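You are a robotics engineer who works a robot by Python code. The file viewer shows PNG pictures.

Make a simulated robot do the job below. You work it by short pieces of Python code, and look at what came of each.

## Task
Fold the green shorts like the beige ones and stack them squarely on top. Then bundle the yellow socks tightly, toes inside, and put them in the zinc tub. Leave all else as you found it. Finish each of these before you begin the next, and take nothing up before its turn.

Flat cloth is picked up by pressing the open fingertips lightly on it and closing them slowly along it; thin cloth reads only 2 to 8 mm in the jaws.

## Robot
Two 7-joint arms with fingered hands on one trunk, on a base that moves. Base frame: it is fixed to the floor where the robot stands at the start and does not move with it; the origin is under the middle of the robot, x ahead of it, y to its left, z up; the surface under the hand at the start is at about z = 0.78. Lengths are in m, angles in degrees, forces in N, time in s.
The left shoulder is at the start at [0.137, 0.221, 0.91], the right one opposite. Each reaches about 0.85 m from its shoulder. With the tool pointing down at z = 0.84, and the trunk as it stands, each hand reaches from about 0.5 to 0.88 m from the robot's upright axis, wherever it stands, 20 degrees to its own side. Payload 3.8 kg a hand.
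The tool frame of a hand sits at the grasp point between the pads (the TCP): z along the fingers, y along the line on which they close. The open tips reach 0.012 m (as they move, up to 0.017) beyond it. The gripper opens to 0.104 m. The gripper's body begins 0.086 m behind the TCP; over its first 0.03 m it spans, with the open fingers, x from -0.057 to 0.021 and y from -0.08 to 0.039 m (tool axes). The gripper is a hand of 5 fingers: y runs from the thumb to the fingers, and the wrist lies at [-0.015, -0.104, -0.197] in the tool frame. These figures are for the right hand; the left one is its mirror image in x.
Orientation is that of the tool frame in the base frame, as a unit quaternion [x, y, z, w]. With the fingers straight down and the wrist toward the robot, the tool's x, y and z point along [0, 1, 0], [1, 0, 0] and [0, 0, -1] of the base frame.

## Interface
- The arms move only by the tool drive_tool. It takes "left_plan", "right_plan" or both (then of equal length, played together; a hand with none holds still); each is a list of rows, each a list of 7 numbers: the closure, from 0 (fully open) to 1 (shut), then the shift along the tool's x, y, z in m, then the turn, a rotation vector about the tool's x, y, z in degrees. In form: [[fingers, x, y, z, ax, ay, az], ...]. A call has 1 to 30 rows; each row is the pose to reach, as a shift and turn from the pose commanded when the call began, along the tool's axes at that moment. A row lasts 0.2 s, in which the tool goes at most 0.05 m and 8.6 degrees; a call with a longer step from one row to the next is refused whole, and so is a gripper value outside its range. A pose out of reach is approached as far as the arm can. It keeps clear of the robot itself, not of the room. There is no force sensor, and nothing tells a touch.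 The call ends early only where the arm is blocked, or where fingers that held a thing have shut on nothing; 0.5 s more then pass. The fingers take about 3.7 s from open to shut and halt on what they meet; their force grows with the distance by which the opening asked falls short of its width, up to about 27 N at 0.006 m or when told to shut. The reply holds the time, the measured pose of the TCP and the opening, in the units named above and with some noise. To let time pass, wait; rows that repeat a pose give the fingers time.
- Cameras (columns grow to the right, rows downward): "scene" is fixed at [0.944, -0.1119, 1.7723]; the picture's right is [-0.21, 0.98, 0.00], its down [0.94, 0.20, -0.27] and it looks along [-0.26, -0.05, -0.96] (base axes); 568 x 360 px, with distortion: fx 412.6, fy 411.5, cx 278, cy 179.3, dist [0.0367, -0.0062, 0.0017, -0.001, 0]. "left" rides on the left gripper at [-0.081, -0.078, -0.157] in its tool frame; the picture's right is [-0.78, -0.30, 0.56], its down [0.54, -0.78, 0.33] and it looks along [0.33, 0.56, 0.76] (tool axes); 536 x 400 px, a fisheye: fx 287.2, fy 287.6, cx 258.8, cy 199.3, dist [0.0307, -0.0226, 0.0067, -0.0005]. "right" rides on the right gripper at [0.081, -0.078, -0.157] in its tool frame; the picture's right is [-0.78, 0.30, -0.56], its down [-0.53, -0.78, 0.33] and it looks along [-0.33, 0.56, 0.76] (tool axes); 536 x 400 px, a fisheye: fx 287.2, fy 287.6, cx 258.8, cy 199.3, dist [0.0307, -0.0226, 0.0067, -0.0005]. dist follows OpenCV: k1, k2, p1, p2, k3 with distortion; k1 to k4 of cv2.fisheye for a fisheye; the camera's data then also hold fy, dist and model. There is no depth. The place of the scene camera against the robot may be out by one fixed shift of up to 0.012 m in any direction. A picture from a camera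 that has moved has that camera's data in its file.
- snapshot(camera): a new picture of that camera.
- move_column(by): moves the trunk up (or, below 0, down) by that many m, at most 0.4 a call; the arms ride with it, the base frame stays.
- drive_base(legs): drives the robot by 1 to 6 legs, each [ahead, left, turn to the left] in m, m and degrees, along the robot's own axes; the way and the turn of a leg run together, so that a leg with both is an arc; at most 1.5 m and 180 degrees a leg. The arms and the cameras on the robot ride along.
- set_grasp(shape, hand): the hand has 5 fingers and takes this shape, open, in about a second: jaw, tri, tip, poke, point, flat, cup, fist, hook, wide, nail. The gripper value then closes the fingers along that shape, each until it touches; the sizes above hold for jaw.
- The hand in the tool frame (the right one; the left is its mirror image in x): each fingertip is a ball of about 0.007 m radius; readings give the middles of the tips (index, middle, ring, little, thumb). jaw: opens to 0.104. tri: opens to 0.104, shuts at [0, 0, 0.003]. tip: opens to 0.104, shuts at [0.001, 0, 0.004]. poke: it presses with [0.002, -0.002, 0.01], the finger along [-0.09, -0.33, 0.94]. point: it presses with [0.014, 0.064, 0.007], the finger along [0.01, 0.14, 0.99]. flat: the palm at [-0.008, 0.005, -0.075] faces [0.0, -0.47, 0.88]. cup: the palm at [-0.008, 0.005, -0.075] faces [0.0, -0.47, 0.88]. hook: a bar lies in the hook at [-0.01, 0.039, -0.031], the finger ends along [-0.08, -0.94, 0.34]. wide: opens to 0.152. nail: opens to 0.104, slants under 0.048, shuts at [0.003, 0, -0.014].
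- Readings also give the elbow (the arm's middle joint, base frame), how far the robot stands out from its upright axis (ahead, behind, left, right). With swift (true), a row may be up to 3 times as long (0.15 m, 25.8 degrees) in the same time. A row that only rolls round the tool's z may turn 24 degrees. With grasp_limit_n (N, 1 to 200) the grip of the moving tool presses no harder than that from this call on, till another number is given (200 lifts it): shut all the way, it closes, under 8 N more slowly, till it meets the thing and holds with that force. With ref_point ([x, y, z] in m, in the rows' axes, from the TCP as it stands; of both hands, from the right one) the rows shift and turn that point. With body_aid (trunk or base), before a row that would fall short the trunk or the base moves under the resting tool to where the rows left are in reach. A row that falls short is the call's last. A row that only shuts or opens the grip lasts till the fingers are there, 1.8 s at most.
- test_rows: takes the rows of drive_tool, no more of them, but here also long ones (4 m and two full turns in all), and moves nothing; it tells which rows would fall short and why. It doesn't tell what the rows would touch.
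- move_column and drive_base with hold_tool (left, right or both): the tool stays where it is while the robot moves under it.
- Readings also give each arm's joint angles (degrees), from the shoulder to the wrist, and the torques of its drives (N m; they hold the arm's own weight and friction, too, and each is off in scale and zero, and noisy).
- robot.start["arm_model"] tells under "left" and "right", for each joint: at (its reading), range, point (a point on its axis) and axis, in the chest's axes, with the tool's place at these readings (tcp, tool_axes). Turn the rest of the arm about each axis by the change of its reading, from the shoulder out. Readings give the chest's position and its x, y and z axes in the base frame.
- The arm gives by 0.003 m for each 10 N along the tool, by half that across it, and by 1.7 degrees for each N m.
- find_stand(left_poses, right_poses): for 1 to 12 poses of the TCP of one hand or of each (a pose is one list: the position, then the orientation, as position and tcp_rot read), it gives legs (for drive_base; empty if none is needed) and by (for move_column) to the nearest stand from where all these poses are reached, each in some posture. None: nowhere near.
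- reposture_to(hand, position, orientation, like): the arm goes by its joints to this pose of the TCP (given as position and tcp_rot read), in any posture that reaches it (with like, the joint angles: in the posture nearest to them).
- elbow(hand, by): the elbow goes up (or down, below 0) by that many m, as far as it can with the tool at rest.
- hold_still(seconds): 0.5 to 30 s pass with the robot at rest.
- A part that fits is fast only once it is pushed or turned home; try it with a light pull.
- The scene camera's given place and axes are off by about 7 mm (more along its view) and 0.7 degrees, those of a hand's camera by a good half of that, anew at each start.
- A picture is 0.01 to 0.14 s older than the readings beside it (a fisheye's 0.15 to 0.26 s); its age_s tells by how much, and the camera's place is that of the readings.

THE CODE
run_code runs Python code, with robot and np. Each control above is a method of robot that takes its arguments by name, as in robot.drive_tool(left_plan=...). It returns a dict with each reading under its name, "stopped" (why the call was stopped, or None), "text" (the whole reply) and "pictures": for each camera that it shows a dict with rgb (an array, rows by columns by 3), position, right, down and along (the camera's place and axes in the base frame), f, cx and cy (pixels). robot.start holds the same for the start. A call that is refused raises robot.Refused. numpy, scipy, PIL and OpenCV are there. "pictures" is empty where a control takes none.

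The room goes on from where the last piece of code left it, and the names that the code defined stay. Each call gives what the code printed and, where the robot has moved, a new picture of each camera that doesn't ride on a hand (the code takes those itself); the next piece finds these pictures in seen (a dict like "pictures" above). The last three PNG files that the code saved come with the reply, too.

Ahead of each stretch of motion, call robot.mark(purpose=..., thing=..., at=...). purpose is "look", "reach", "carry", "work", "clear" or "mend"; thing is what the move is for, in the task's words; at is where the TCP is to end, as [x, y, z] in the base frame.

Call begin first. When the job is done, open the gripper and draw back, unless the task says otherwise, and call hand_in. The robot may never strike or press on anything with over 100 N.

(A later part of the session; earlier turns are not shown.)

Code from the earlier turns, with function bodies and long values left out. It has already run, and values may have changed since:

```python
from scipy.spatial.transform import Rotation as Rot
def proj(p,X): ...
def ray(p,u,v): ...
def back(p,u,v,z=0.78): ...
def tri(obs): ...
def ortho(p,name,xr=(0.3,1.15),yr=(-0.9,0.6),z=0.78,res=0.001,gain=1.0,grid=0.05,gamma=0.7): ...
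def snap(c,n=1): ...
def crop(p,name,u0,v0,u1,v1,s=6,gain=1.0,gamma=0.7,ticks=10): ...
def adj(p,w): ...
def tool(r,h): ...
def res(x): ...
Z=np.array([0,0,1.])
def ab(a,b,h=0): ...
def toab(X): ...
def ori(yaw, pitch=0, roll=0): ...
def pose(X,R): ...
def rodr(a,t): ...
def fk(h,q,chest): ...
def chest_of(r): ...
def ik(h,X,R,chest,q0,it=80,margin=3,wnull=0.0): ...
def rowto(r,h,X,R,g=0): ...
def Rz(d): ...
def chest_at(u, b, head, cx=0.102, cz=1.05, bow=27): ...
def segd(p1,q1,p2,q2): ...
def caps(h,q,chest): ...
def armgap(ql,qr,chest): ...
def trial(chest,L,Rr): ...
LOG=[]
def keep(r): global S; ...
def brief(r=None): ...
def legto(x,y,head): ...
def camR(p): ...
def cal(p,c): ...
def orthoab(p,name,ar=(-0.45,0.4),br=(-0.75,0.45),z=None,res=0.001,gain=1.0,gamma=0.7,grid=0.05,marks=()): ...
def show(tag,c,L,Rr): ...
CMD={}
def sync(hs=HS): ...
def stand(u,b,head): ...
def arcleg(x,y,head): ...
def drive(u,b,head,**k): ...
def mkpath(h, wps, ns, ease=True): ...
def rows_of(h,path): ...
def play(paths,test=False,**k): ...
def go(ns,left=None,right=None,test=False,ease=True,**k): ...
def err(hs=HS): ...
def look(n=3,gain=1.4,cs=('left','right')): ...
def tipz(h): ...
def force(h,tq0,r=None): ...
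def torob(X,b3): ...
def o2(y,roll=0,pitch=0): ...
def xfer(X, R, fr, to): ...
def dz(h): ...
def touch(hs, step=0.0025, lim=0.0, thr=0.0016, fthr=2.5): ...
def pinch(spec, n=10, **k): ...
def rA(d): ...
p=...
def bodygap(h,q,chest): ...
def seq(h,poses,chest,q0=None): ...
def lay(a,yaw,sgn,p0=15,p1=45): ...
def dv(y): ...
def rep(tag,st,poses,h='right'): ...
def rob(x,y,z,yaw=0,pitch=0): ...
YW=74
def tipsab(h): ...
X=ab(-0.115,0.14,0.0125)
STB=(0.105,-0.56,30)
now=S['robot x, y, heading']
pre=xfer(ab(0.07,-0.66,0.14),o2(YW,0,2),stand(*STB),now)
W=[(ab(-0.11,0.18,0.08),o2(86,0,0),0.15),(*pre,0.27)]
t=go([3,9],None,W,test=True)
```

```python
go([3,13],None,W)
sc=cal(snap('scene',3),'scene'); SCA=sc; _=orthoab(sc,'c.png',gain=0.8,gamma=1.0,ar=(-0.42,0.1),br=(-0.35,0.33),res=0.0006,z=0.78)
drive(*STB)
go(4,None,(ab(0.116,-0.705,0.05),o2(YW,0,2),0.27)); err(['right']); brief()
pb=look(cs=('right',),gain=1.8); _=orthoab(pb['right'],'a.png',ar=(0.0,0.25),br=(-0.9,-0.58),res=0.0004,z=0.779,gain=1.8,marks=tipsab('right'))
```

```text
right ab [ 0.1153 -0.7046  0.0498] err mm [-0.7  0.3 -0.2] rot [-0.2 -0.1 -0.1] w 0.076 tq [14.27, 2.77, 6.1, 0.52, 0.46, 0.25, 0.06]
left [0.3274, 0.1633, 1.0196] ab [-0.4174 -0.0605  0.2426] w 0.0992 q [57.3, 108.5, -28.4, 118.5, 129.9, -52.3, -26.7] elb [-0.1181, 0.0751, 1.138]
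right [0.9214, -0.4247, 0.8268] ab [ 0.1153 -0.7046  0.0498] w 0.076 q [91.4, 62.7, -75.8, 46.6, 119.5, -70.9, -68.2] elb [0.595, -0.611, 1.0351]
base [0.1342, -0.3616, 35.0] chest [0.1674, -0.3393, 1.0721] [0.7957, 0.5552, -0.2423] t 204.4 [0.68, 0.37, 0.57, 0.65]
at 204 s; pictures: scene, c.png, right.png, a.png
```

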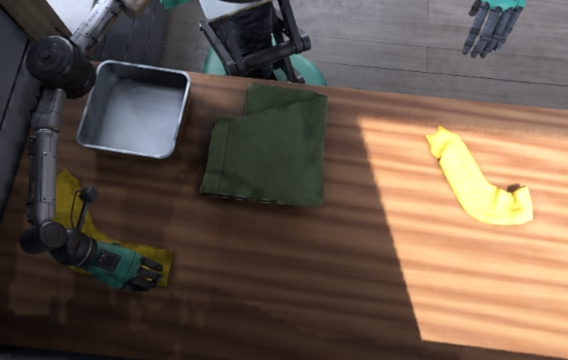

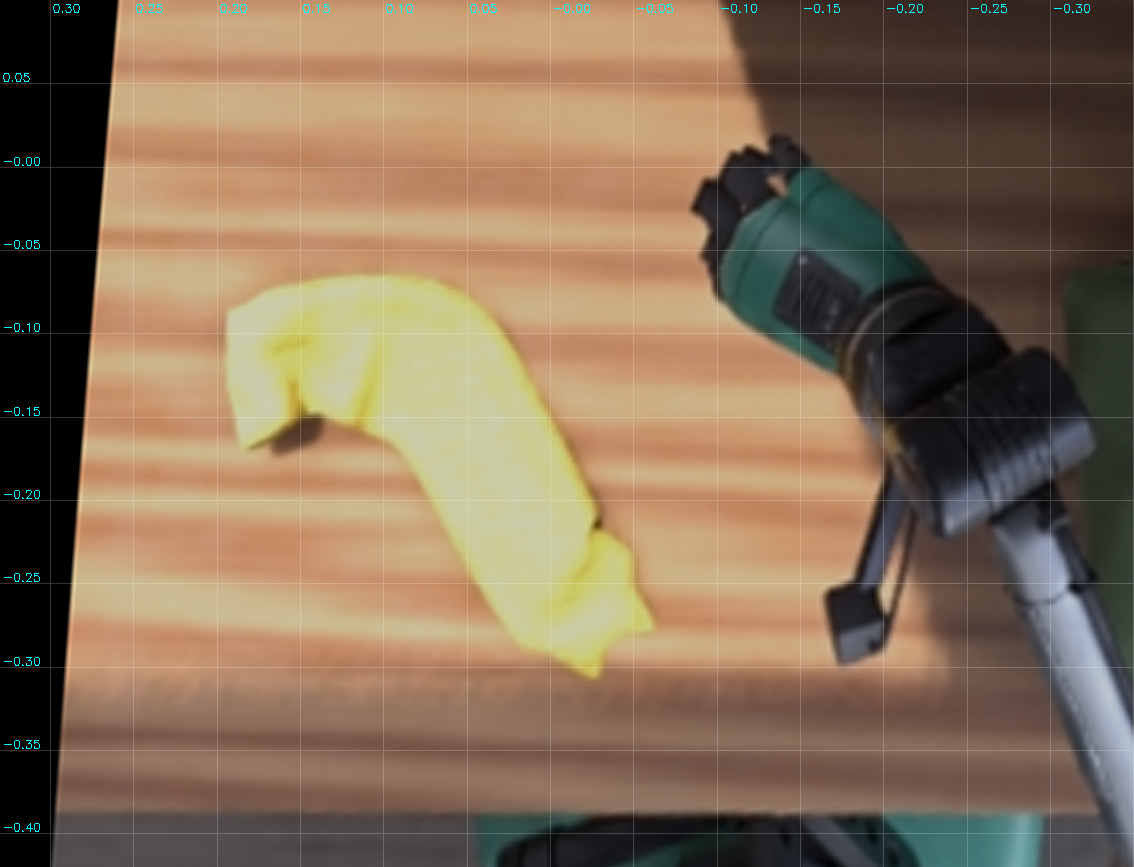

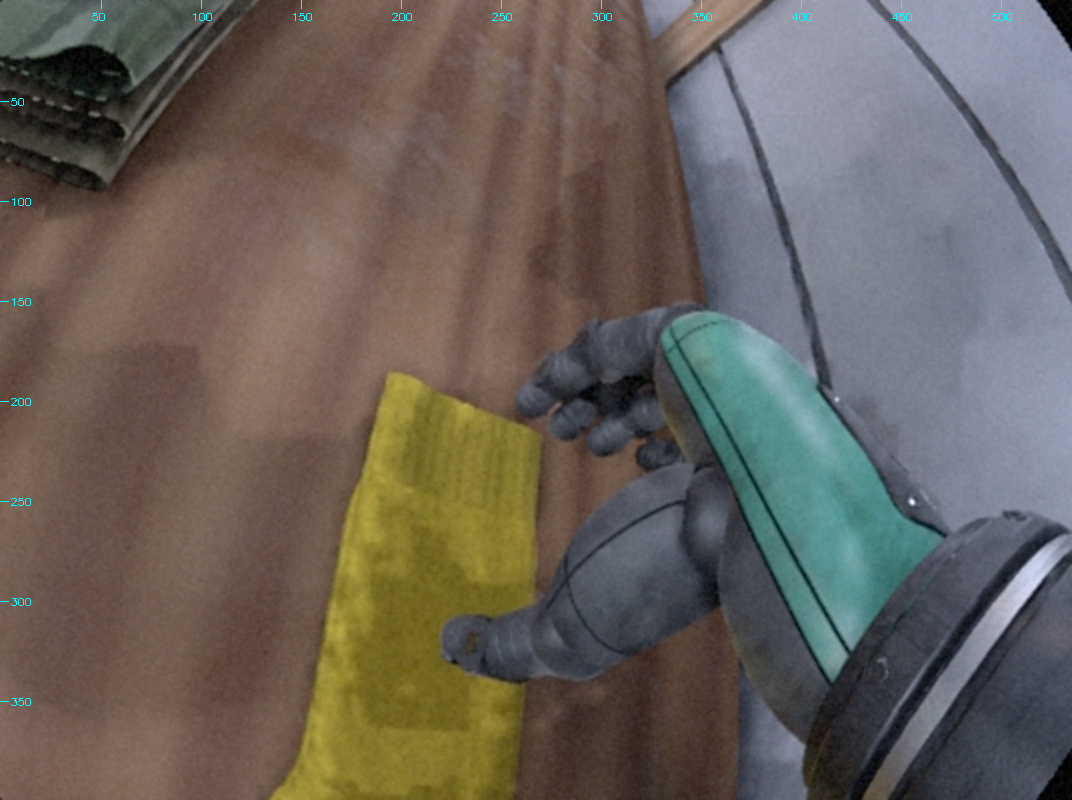

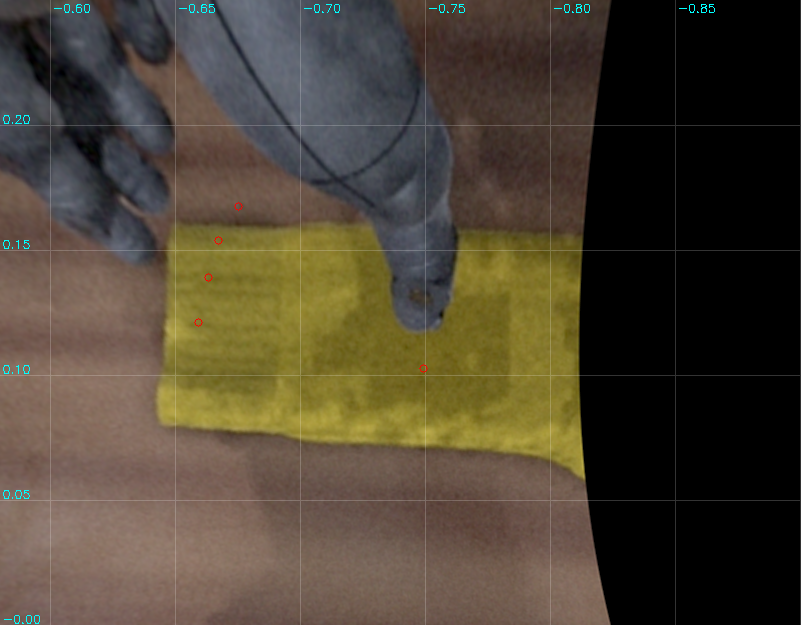

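```python
T0={'right':S['right_joint torques']}
go([3,2],None,[(ab(0.111,-0.70,0.015),o2(78,0,1.8),0.27),(ab(0.111,-0.70,0.009),None,0.27)]); err(['right']); print(force('right',T0['right']),S['right_fingertips'])
if dz('right')<0.0025:
    go(1,None,(CMD['right'][0]-0.0015*Z,None,None)); err(['right'])
robot.mark(purpose='work',thing='yellow sock (pinch the cuff)',at=list(ab(0.11,-0.705,0.01)))
pinch({'right':-0.005},n=16,grasp_limit_n=10); err(['right']); print(force('right',T0['right']),S['right_fingertips'])
pb=look(cs=('right',),gain=1.8)
```

```text
right ab [ 0.1108 -0.6987  0.0134] err mm [-0.4  1.3  4.4] rot [-0.4 -0.2 -0.1] w 0.0763 tq [10.29, 3.67, 3.34, 0.16, -0.15, 0.04, -0.08]
[0.6 1.3 6.2] [[0.0068, 0.0452, 0.0041], [-0.011, 0.0445, 0.0043], [-0.0267, 0.0469, 0.0003], [-0.042, 0.0431, -0.0127], [-0.0005, -0.0473, 0.0031]]
right ab [ 0.1101 -0.7026  0.0121] err mm [-0.1  2.3  3.1] rot [ 0.4 -0.3 -0. ] w 0.0158 tq [10.72, 3.78, 3.55, 0.12, -0.09, -0.31, -0.01]
[2.2 1.9 4.8] [[0.0057, 0.0137, 0.0032], [-0.0109, 0.0158, 0.0026], [-0.0268, 0.0127, 0.0], [-0.0423, 0.0139, -0.0117], [0.0006, -0.0051, 0.0]]
at 211 s; pictures: scene, right.png
```

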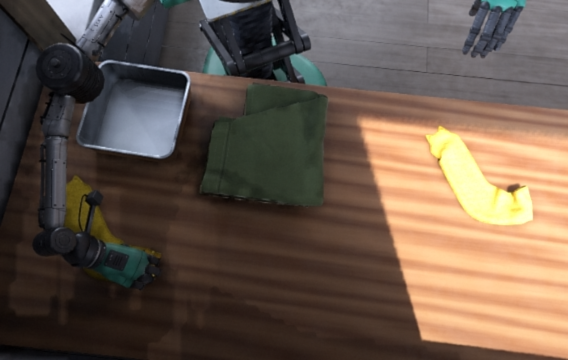

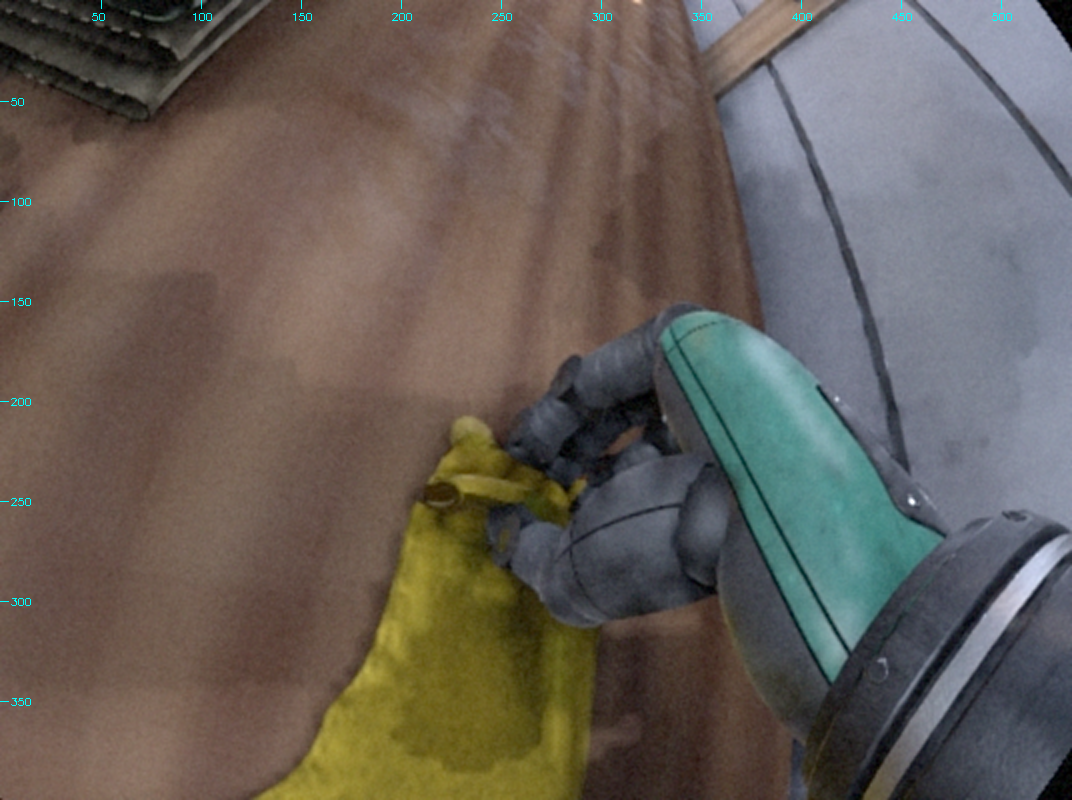

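```python
robot.mark(purpose='carry',thing='yellow sock (right one)',at=list(ab(0.0,-0.62,0.39)))
W=[(ab(0.085,-0.72,0.13),o2(76,0,7),1),(ab(0.04,-0.69,0.29),o2(74,0,15),1),(ab(0.0,-0.62,0.39),o2(72,0,19),1)]
t=go([6,6,4],None,W,test=True)
if 'every row' in t:
    go([6,6,4],None,W); err(['right']); print(toab(S['right_elbow']))
    pb=look(cs=('right','scene'),gain=1.6,n=1)
```

```text
right max step 0.0364 1.7
every row is in reach
right fingertips at the last pose, as now bent (base frame): [[0.795, -0.338, 1.168], [0.812, -0.339, 1.169], [0.827, -0.347, 1.171], [0.841, -0.352, 1.183], [0.796, -0.356, 1.165]]
right ab [-0.0003 -0.6198  0.39  ] err mm [-0.3  0.1 -0. ] rot [ 0.1 -0.  -0. ] w 0.0146 tq [10.77, -2.94, 6.74, 0.48, 0.32, 0.89, 0.01]
[-0.2583 -0.8998  0.3301]
at 217 s; pictures: scene, right.png, scene.png
```

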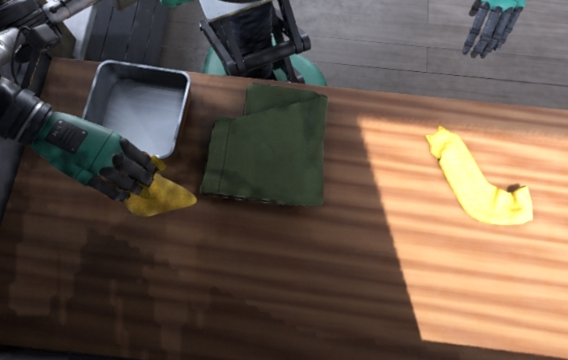

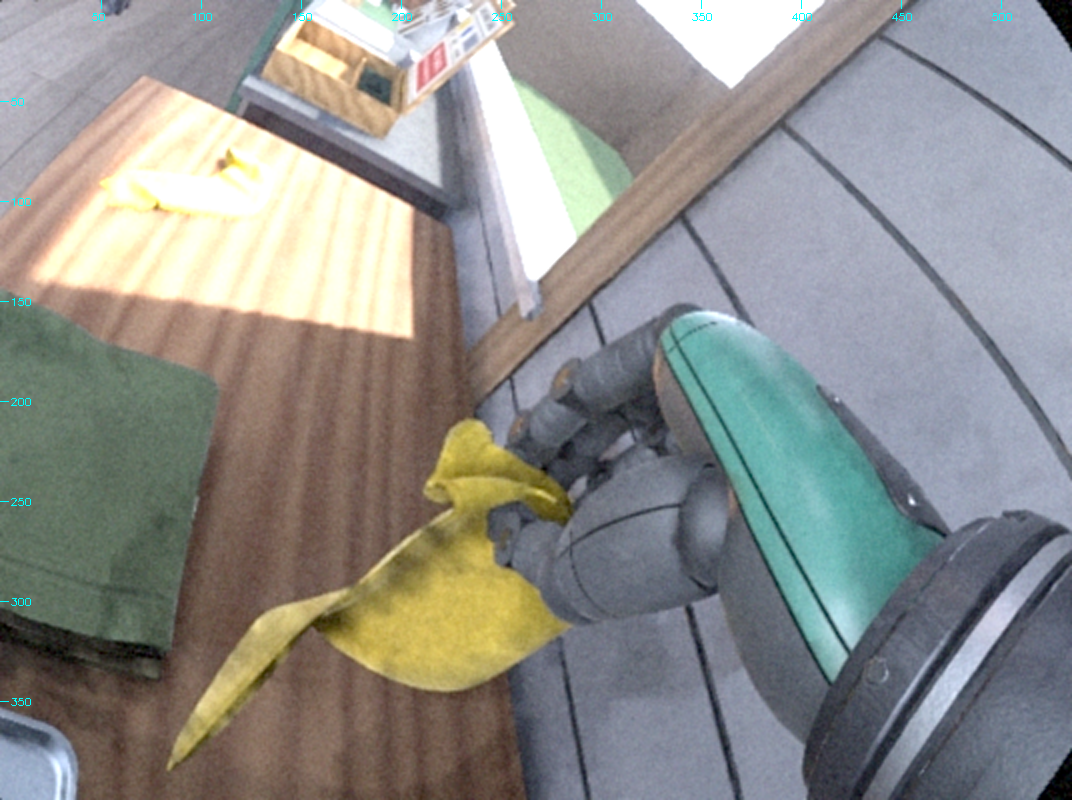

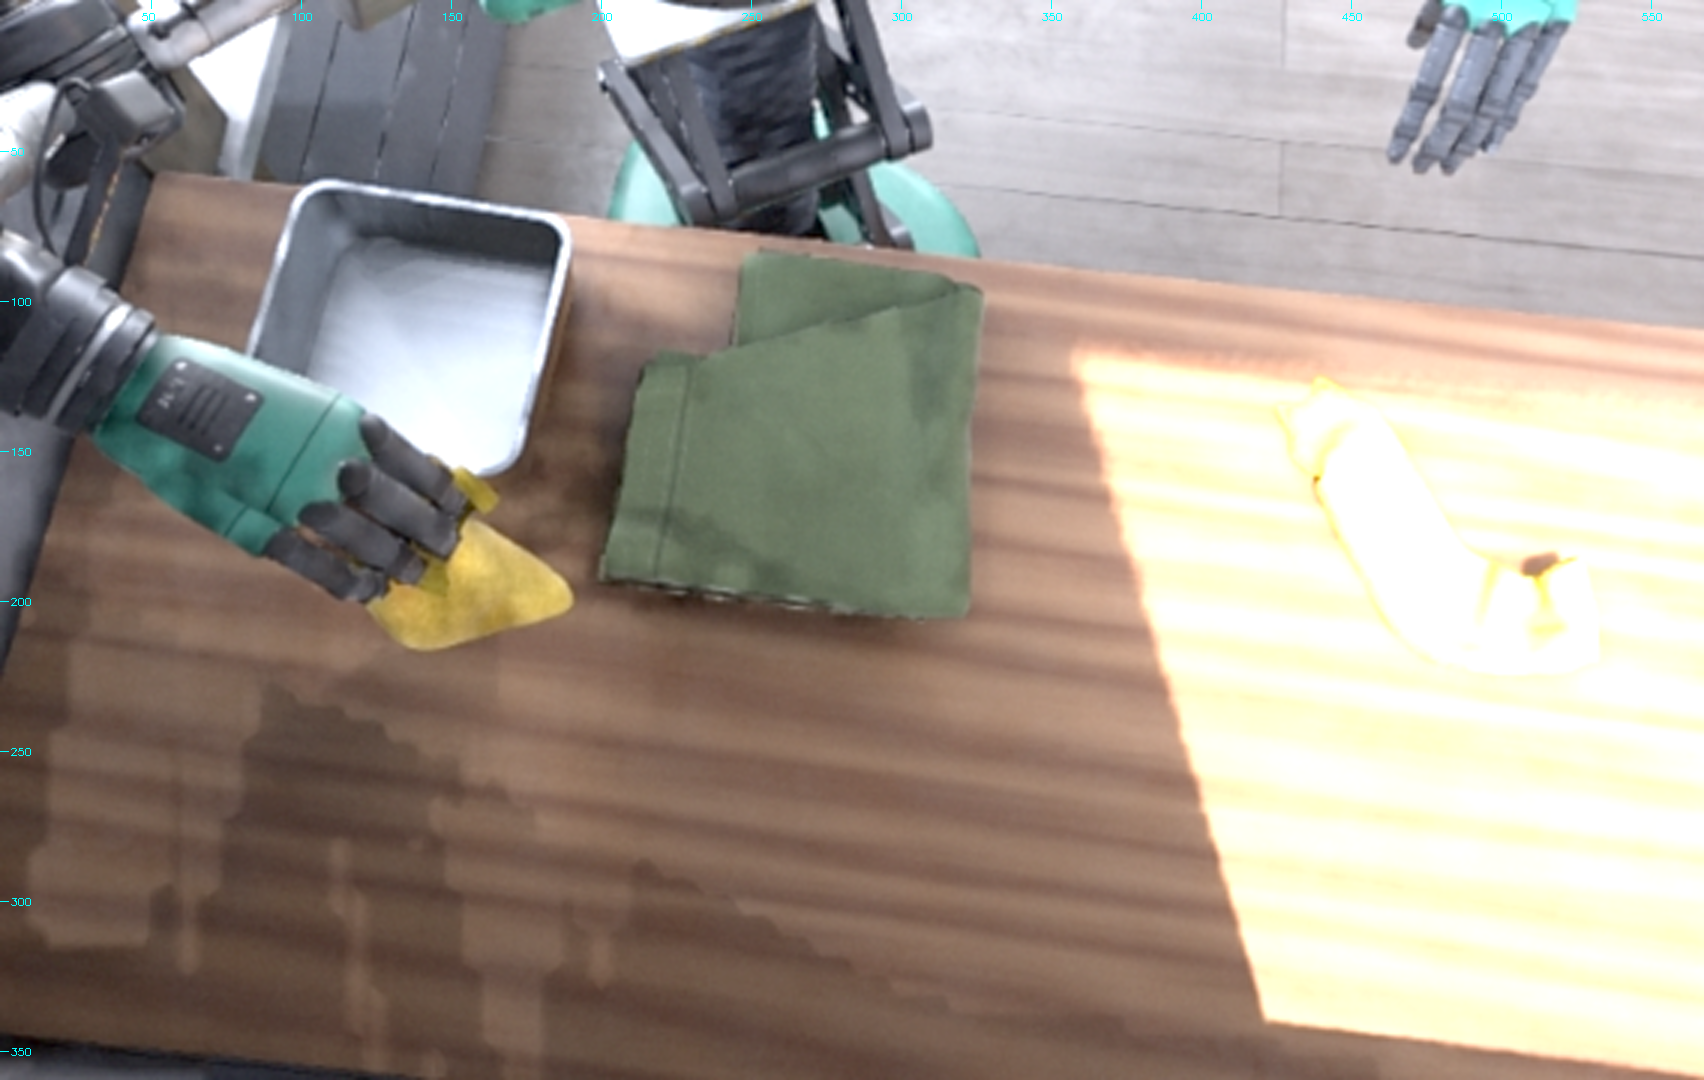

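```python
import inspect
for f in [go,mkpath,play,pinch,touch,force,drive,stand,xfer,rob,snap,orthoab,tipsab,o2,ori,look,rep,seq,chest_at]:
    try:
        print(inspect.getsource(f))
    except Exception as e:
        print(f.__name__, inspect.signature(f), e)
print(stand())
print(S.keys())
p=robot.snapshot(camera='scene')
print(type(p), p.keys() if hasattr(p,'keys') else None)
```

```text
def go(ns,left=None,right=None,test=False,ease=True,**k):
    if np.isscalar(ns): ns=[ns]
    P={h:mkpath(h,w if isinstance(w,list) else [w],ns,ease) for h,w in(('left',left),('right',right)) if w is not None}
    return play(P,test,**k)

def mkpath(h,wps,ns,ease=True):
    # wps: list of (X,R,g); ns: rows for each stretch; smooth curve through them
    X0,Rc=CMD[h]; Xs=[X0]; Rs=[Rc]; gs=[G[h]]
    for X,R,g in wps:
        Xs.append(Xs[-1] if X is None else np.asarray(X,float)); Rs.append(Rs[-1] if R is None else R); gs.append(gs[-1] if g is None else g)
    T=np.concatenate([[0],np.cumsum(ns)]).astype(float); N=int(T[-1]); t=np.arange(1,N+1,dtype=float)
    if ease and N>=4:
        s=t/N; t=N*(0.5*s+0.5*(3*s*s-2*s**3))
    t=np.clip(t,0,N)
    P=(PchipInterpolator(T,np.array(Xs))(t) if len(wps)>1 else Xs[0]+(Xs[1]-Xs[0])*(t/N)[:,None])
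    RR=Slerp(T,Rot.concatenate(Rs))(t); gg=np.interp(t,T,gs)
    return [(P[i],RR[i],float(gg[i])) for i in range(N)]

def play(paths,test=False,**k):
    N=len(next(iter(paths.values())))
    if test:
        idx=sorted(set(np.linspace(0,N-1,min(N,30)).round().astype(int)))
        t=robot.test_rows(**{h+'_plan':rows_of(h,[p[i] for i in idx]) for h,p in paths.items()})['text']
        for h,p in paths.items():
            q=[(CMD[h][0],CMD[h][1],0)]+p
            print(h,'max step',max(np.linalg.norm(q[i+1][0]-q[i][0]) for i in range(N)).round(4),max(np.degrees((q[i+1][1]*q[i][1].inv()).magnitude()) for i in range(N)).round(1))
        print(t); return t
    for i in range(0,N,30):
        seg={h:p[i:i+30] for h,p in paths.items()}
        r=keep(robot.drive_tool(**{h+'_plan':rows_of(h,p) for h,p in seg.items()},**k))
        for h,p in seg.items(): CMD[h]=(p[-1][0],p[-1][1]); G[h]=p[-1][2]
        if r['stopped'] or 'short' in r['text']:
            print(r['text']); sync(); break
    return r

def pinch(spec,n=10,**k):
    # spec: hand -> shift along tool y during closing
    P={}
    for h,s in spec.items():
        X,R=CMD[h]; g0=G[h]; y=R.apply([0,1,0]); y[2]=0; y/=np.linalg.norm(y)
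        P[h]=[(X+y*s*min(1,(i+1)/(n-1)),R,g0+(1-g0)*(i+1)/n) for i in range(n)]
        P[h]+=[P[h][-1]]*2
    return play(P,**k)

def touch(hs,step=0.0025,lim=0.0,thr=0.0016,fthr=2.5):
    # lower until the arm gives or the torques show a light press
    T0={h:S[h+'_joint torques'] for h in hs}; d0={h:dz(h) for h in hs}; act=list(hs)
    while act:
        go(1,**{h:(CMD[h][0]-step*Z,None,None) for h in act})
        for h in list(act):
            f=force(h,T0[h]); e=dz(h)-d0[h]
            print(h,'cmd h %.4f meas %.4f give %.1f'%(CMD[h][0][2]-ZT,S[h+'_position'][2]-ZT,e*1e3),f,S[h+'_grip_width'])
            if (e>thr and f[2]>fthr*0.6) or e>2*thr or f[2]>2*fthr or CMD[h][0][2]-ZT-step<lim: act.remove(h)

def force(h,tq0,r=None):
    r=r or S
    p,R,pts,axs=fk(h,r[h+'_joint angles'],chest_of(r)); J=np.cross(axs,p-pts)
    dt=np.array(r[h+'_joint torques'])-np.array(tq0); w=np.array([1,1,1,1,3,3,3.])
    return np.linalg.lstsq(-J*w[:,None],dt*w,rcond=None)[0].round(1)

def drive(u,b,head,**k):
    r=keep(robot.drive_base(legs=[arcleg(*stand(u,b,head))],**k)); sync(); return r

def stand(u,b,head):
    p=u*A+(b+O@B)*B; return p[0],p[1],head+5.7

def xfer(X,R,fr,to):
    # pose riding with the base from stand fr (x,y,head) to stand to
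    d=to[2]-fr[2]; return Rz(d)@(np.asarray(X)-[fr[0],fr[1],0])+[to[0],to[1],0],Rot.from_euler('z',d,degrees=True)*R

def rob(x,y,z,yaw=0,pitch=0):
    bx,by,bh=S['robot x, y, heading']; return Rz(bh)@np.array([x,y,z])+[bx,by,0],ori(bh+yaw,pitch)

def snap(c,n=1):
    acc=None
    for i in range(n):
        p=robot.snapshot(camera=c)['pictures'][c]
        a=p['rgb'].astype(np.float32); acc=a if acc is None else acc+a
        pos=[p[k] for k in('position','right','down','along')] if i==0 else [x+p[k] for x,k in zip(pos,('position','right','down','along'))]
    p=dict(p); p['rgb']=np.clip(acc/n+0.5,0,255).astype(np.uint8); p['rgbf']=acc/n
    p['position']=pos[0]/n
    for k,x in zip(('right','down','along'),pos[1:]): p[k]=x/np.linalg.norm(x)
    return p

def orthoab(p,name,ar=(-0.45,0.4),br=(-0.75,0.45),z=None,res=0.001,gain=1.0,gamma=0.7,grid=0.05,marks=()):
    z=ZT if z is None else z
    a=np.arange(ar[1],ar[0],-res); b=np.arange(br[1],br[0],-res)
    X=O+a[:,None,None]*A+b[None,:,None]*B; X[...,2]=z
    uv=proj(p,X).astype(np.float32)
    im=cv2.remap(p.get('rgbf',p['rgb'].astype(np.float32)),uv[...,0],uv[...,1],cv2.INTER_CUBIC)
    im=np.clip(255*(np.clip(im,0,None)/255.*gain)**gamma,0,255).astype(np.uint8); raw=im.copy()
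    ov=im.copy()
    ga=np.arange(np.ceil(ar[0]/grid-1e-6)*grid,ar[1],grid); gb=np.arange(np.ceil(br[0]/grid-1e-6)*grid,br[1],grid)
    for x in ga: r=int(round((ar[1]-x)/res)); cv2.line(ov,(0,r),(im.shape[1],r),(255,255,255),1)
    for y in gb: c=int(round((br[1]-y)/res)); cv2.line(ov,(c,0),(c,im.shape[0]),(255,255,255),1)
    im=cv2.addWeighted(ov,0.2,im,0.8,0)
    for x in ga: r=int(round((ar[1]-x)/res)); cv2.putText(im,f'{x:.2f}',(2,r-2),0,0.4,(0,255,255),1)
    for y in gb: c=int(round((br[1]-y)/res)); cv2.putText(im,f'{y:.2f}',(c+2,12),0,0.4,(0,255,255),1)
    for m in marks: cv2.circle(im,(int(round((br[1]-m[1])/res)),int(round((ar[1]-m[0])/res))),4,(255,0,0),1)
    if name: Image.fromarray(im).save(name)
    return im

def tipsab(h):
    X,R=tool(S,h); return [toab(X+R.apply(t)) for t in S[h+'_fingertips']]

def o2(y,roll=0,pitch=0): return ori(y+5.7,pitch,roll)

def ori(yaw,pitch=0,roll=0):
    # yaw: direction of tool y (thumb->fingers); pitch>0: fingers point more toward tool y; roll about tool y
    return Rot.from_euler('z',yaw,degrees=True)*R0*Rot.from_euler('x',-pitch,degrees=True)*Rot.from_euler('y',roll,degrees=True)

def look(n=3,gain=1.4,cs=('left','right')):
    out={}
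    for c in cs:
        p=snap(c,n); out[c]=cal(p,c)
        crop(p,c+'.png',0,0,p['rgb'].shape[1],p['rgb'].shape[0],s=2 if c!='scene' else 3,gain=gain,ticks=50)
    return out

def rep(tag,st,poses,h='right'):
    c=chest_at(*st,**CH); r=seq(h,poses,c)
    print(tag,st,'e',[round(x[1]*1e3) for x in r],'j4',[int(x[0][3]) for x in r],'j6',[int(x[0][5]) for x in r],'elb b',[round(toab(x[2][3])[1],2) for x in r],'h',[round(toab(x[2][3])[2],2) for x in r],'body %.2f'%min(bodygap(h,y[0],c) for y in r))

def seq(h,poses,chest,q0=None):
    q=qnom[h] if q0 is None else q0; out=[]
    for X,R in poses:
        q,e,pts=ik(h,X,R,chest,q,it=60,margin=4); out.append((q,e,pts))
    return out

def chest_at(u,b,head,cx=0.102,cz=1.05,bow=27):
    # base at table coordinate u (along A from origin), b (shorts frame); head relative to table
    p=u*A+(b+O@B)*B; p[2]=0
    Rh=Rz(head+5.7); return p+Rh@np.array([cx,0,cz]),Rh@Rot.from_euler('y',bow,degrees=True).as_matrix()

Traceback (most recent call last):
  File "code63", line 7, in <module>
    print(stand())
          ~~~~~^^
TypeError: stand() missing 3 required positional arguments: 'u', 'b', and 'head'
at 217 s; pictures: none, as the robot has not moved
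```

```python
print(S['robot x, y, heading'], toab(S['right_position']), S['right_grip_width'], toab(S['right_elbow']), toab(S['left_position']))
c=look(3,gain=1.0,cs=('scene',))
orthoab(c['scene'],'o.png',ar=(-0.45,0.35),br=(-1.0,0.4),gain=0.85,gamma=1.0);
```

```text
[0.1342, -0.3616, 35.0] [-0.0003 -0.6198  0.39  ] 0.0146 [-0.2583 -0.8998  0.3301] [-0.4177 -0.0606  0.2421]
at 218 s; pictures: scene.png, o.png
```

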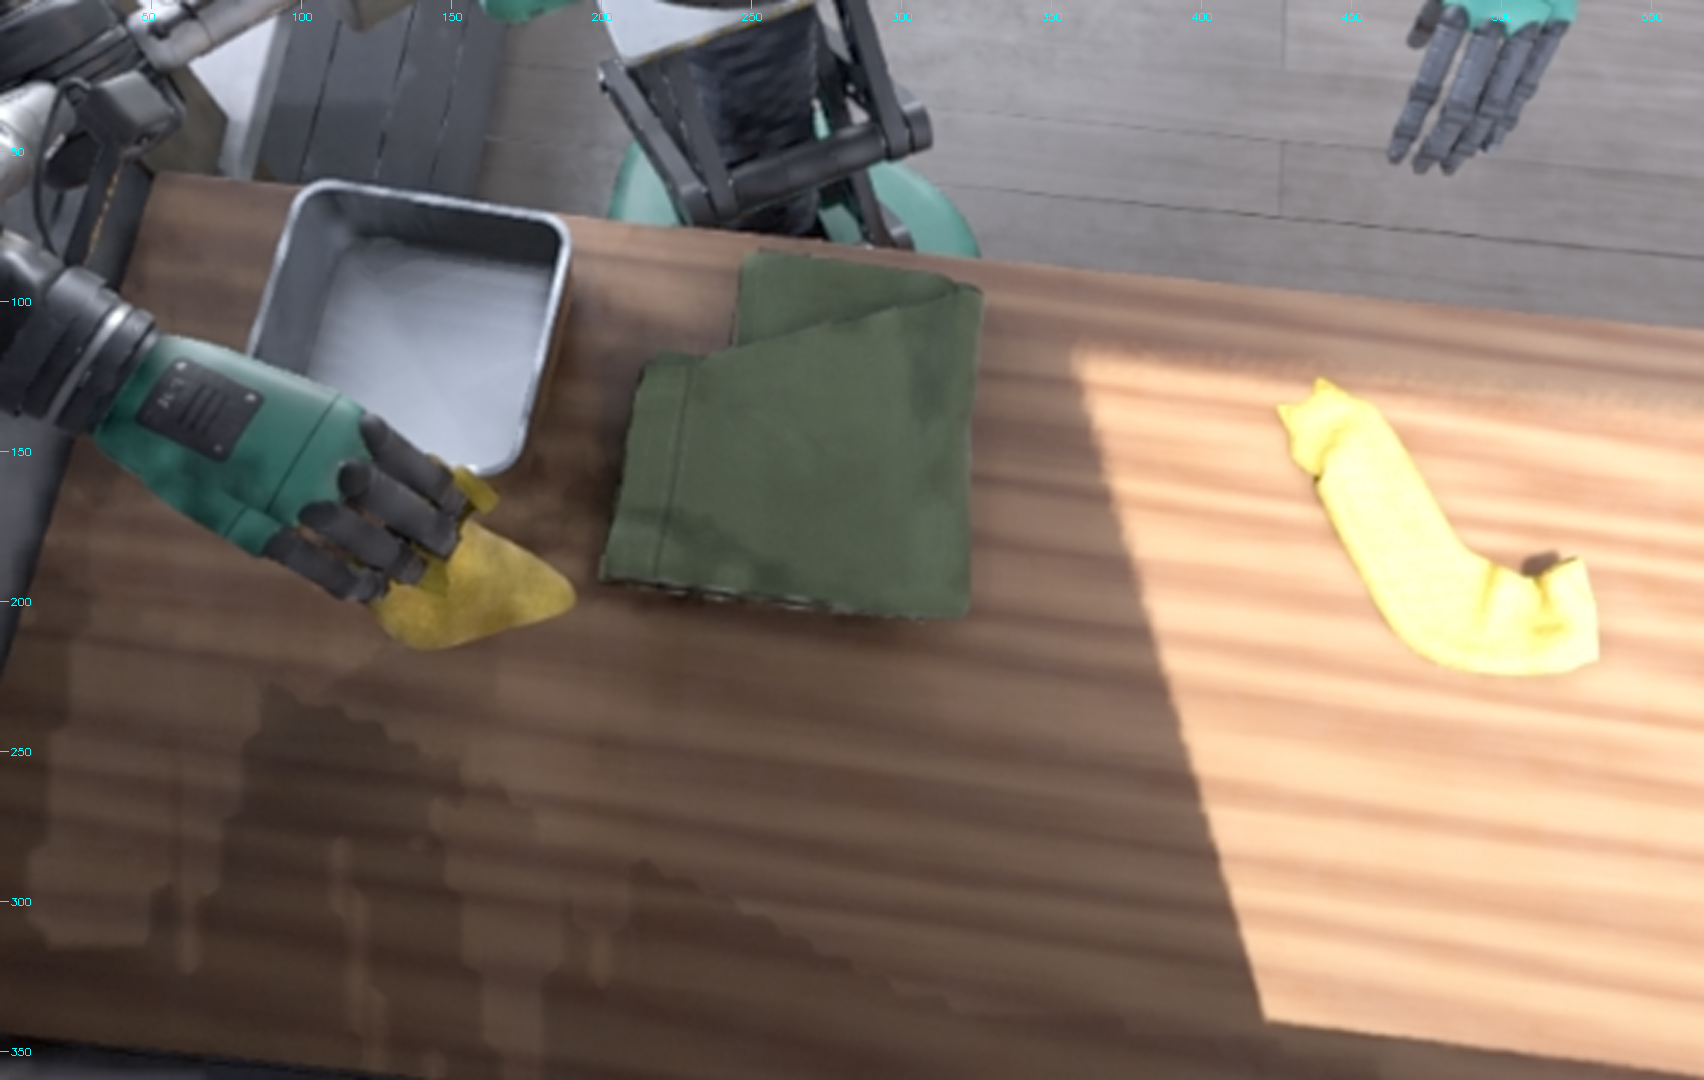

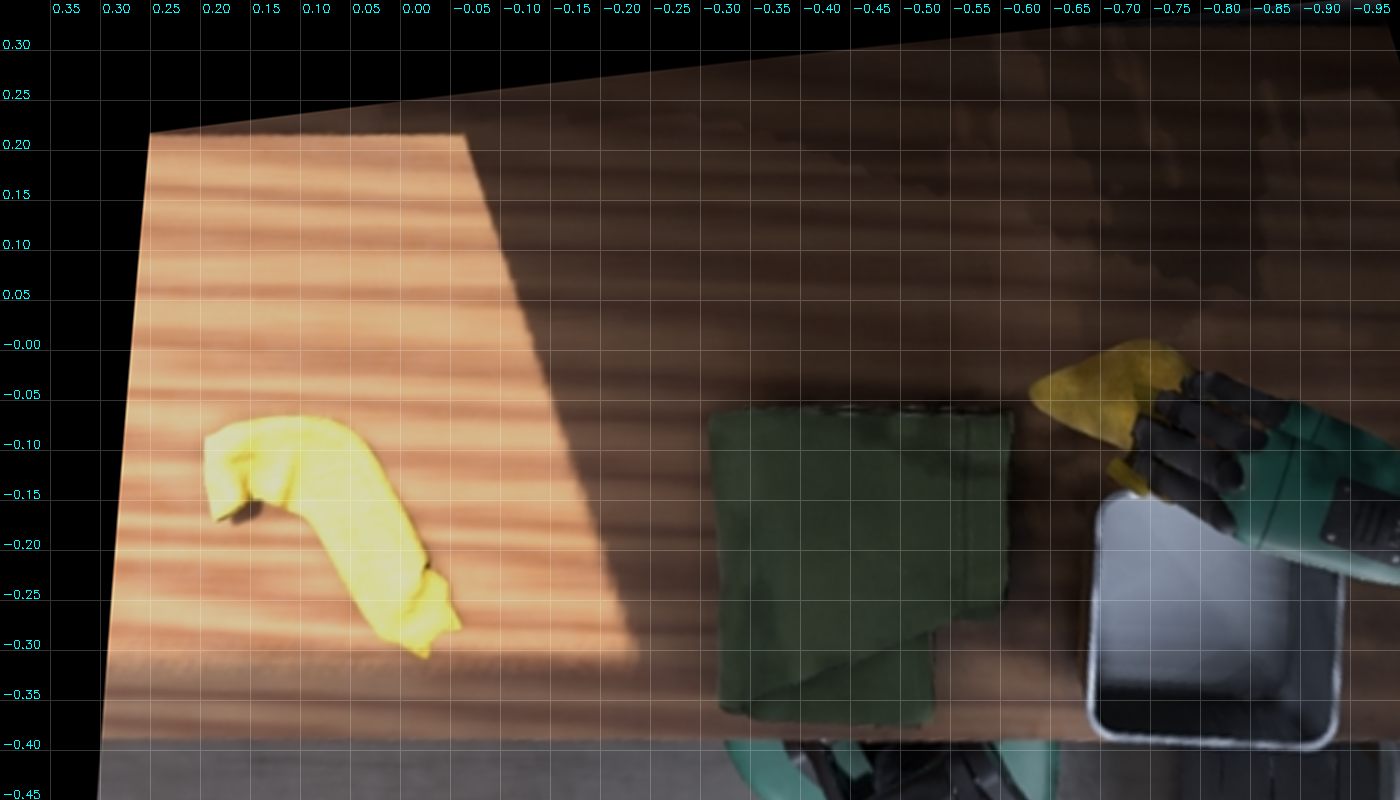

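```python
for L in LOG[-22:]:
    R=Rot.from_quat(L['right_tcp_rot']); y=R.apply([0,1,0]); z=R.apply([0,0,1])
    print(round(L['clock'],1),L['robot x, y, heading'],toab(L['right_position']),'yaw %.0f pitch %.0f'%(np.degrees(np.arctan2(y[1],y[0]))-5.7,np.degrees(np.arcsin(y[2]))),L['right_grip_width'])
fr=S['robot x, y, heading']
for st in [(0.03,0.0,22),(0.05,0.02,25),(0.06,0.05,28)]:
    X,R=xfer(*CMD['right'],fr,stand(*st)); y=R.apply([0,1,0])
    Xl,Rl=xfer(*CMD['left'],fr,stand(*st))
    print(st,toab(X),np.degrees(np.arctan2(y[1],y[0]))-5.7,'left',toab(Xl))
c=look(3,gain=1.4,cs=('right',))
```

```text
138.7 [0.1131, -0.1508, 31.9] [-0.3828 -0.0924  0.1722] yaw 145 pitch -40 0.0713
142.9 [0.1132, -0.1508, 31.9] [ 0.1035 -0.3979  0.0554] yaw 74 pitch 2 0.0598
144.5 [0.1132, -0.1508, 31.9] [ 0.1057 -0.402   0.0178] yaw 74 pitch 2 0.0598
145.2 [0.1132, -0.1509, 31.9] [ 0.1056 -0.4019  0.0163] yaw 74 pitch 2 0.0598
145.7 [0.1132, -0.1508, 31.9] [ 0.1057 -0.4026  0.0145] yaw 74 pitch 2 0.0598
149.2 [0.1132, -0.1508, 31.9] [ 0.0988 -0.4253  0.0136] yaw 74 pitch 2 0.0
156.2 [0.1132, -0.1508, 31.9] [ 0.0991 -0.4251  0.0194] yaw 74 pitch 2 0.0
165.7 [0.1132, -0.1508, 31.9] [ 0.1064 -0.4321  0.0261] yaw 74 pitch 2 0.0815
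167.3 [0.1132, -0.1508, 31.9] [ 0.1085 -0.436   0.0136] yaw 74 pitch 2 0.0815
168.2 [0.1132, -0.1508, 31.9] [ 0.1079 -0.4355  0.0129] yaw 74 pitch 1 0.0815
174.8 [0.1132, -0.1509, 31.9] [ 0.1073 -0.4403  0.0118] yaw 74 pitch 2 0.0124
178.4 [0.1132, -0.1508, 31.9] [-0.0308 -0.55    0.3896] yaw 74 pitch 20 0.0121
182.7 [0.0145, 0.1943, 27.2] [-0.1135 -0.2495  0.3891] yaw 69 pitch 20 0.0121
186.6 [0.0145, 0.1948, 27.2] [-0.1849  0.0027  0.1502] yaw 68 pitch 8 0.0121
190.4 [0.0145, 0.1948, 27.2] [-0.1147  0.1415  0.0208] yaw 76 pitch 2 0.0121
194.5 [0.0144, 0.1948, 27.2] [-0.1158  0.1863  0.0131] yaw 88 pitch -2 0.0883
198.4 [0.0145, 0.1948, 27.2] [-0.0246 -0.2028  0.1409] yaw 66 pitch 2 0.076
202.5 [0.1341, -0.3614, 35.0] [ 0.0631 -0.6707  0.1408] yaw 73 pitch 2 0.076
204.4 [0.1342, -0.3616, 35.0] [ 0.1153 -0.7046  0.0498] yaw 74 pitch 2 0.076
205.8 [0.1342, -0.3616, 35.0] [ 0.1108 -0.6987  0.0134] yaw 78 pitch 1 0.0763
211.4 [0.1342, -0.3616, 35.0] [ 0.1101 -0.7026  0.0121] yaw 78 pitch 2 0.0158
215.1 [0.1342, -0.3616, 35.0] [-0.0003 -0.6198  0.39  ] yaw 72 pitch 19 0.0146
(0.03, 0.0, 22) [-0.0801 -0.14    0.39  ] 64.69999999999999 left [-0.4231  0.4684  0.2423]
(0.05, 0.02, 25) [-0.0537 -0.0858  0.39  ] 67.7 left [-0.428   0.5038  0.2423]
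(0.06, 0.05, 28) [-0.0391 -0.0213  0.39  ] 70.7 left [-0.4437  0.5479  0.2423]
at 218 s; pictures: right.png
```

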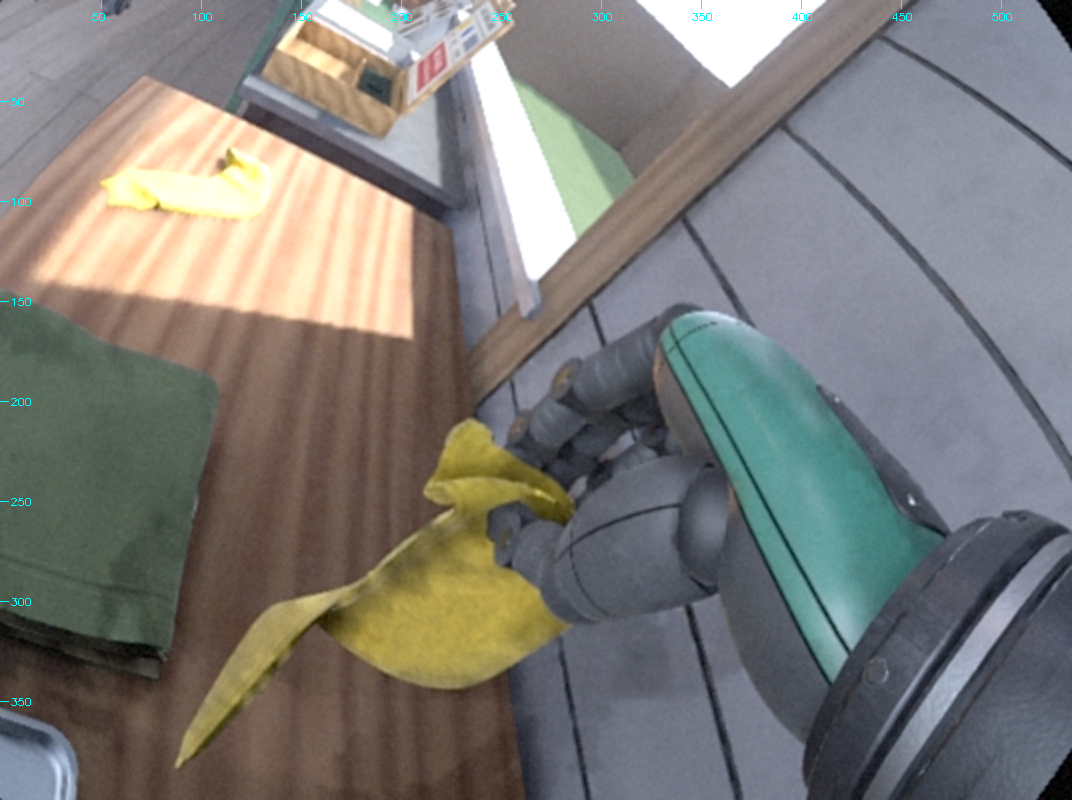

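```python
robot.mark(purpose='carry',thing='yellow socks',at=ab(-0.225,-0.075,0.35).tolist())
r=drive(0.03,0.0,22)
print(r['text'][:300]); print(toab(S['right_position']))
w=[(ab(-0.225,-0.075,0.35),o2(66,0,18),None)]
t=go(7,right=w,test=True)
if 'every row' in t: go(7,right=w)
brief()
c=look(3,gain=1.2,cs=('scene','right','left'))
```

```text
clock: 221.7
left_position: [0.2849, 0.6739, 1.0191]
left_tcp_rot: [0.78, 0.617, 0.063, 0.084]
left_grip_width: 0.0992
left_shape: jaw
left_fingertips: [[-0.0066, 0.0577, 0.0026], [0.0118, 0.0589, 0.0039], [0.028, 0.0589, -0.0002], [0.0433, 0.0564, -0.0188], [0.0002, -0.0598, 0.0019]]
left_joint ang
[-0.0784 -0.1625  0.3901]
right max step 0.0312 0.5
every row is in reach
right fingertips at the last pose, as now bent (base frame): [[0.518, 0.182, 1.128], [0.535, 0.177, 1.128], [0.549, 0.169, 1.13], [0.562, 0.161, 1.142], [0.519, 0.164, 1.125]]
left [0.2847, 0.6734, 1.0194] ab [-0.4092  0.4513  0.2424] w 0.0992 q [57.3, 108.5, -28.4, 118.5, 129.9, -52.3, -26.7] elb [-0.1681, 0.651, 1.1381]
right [0.5201, 0.1679, 1.1269] ab [-0.2252 -0.0751  0.3499] w 0.0146 q [115.2, 85.5, -60.4, 118.2, 117.3, -69.8, -4.4] elb [0.3538, -0.22, 1.0868]
base [0.018, 0.1816, 26.1] chest [0.0523, 0.2, 1.0724] [0.8688, 0.432, -0.2421] t 224.0 [0.54, 0.38, 0.57, 0.58]
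at 226 s; pictures: scene, scene.png, right.png, left.png
```

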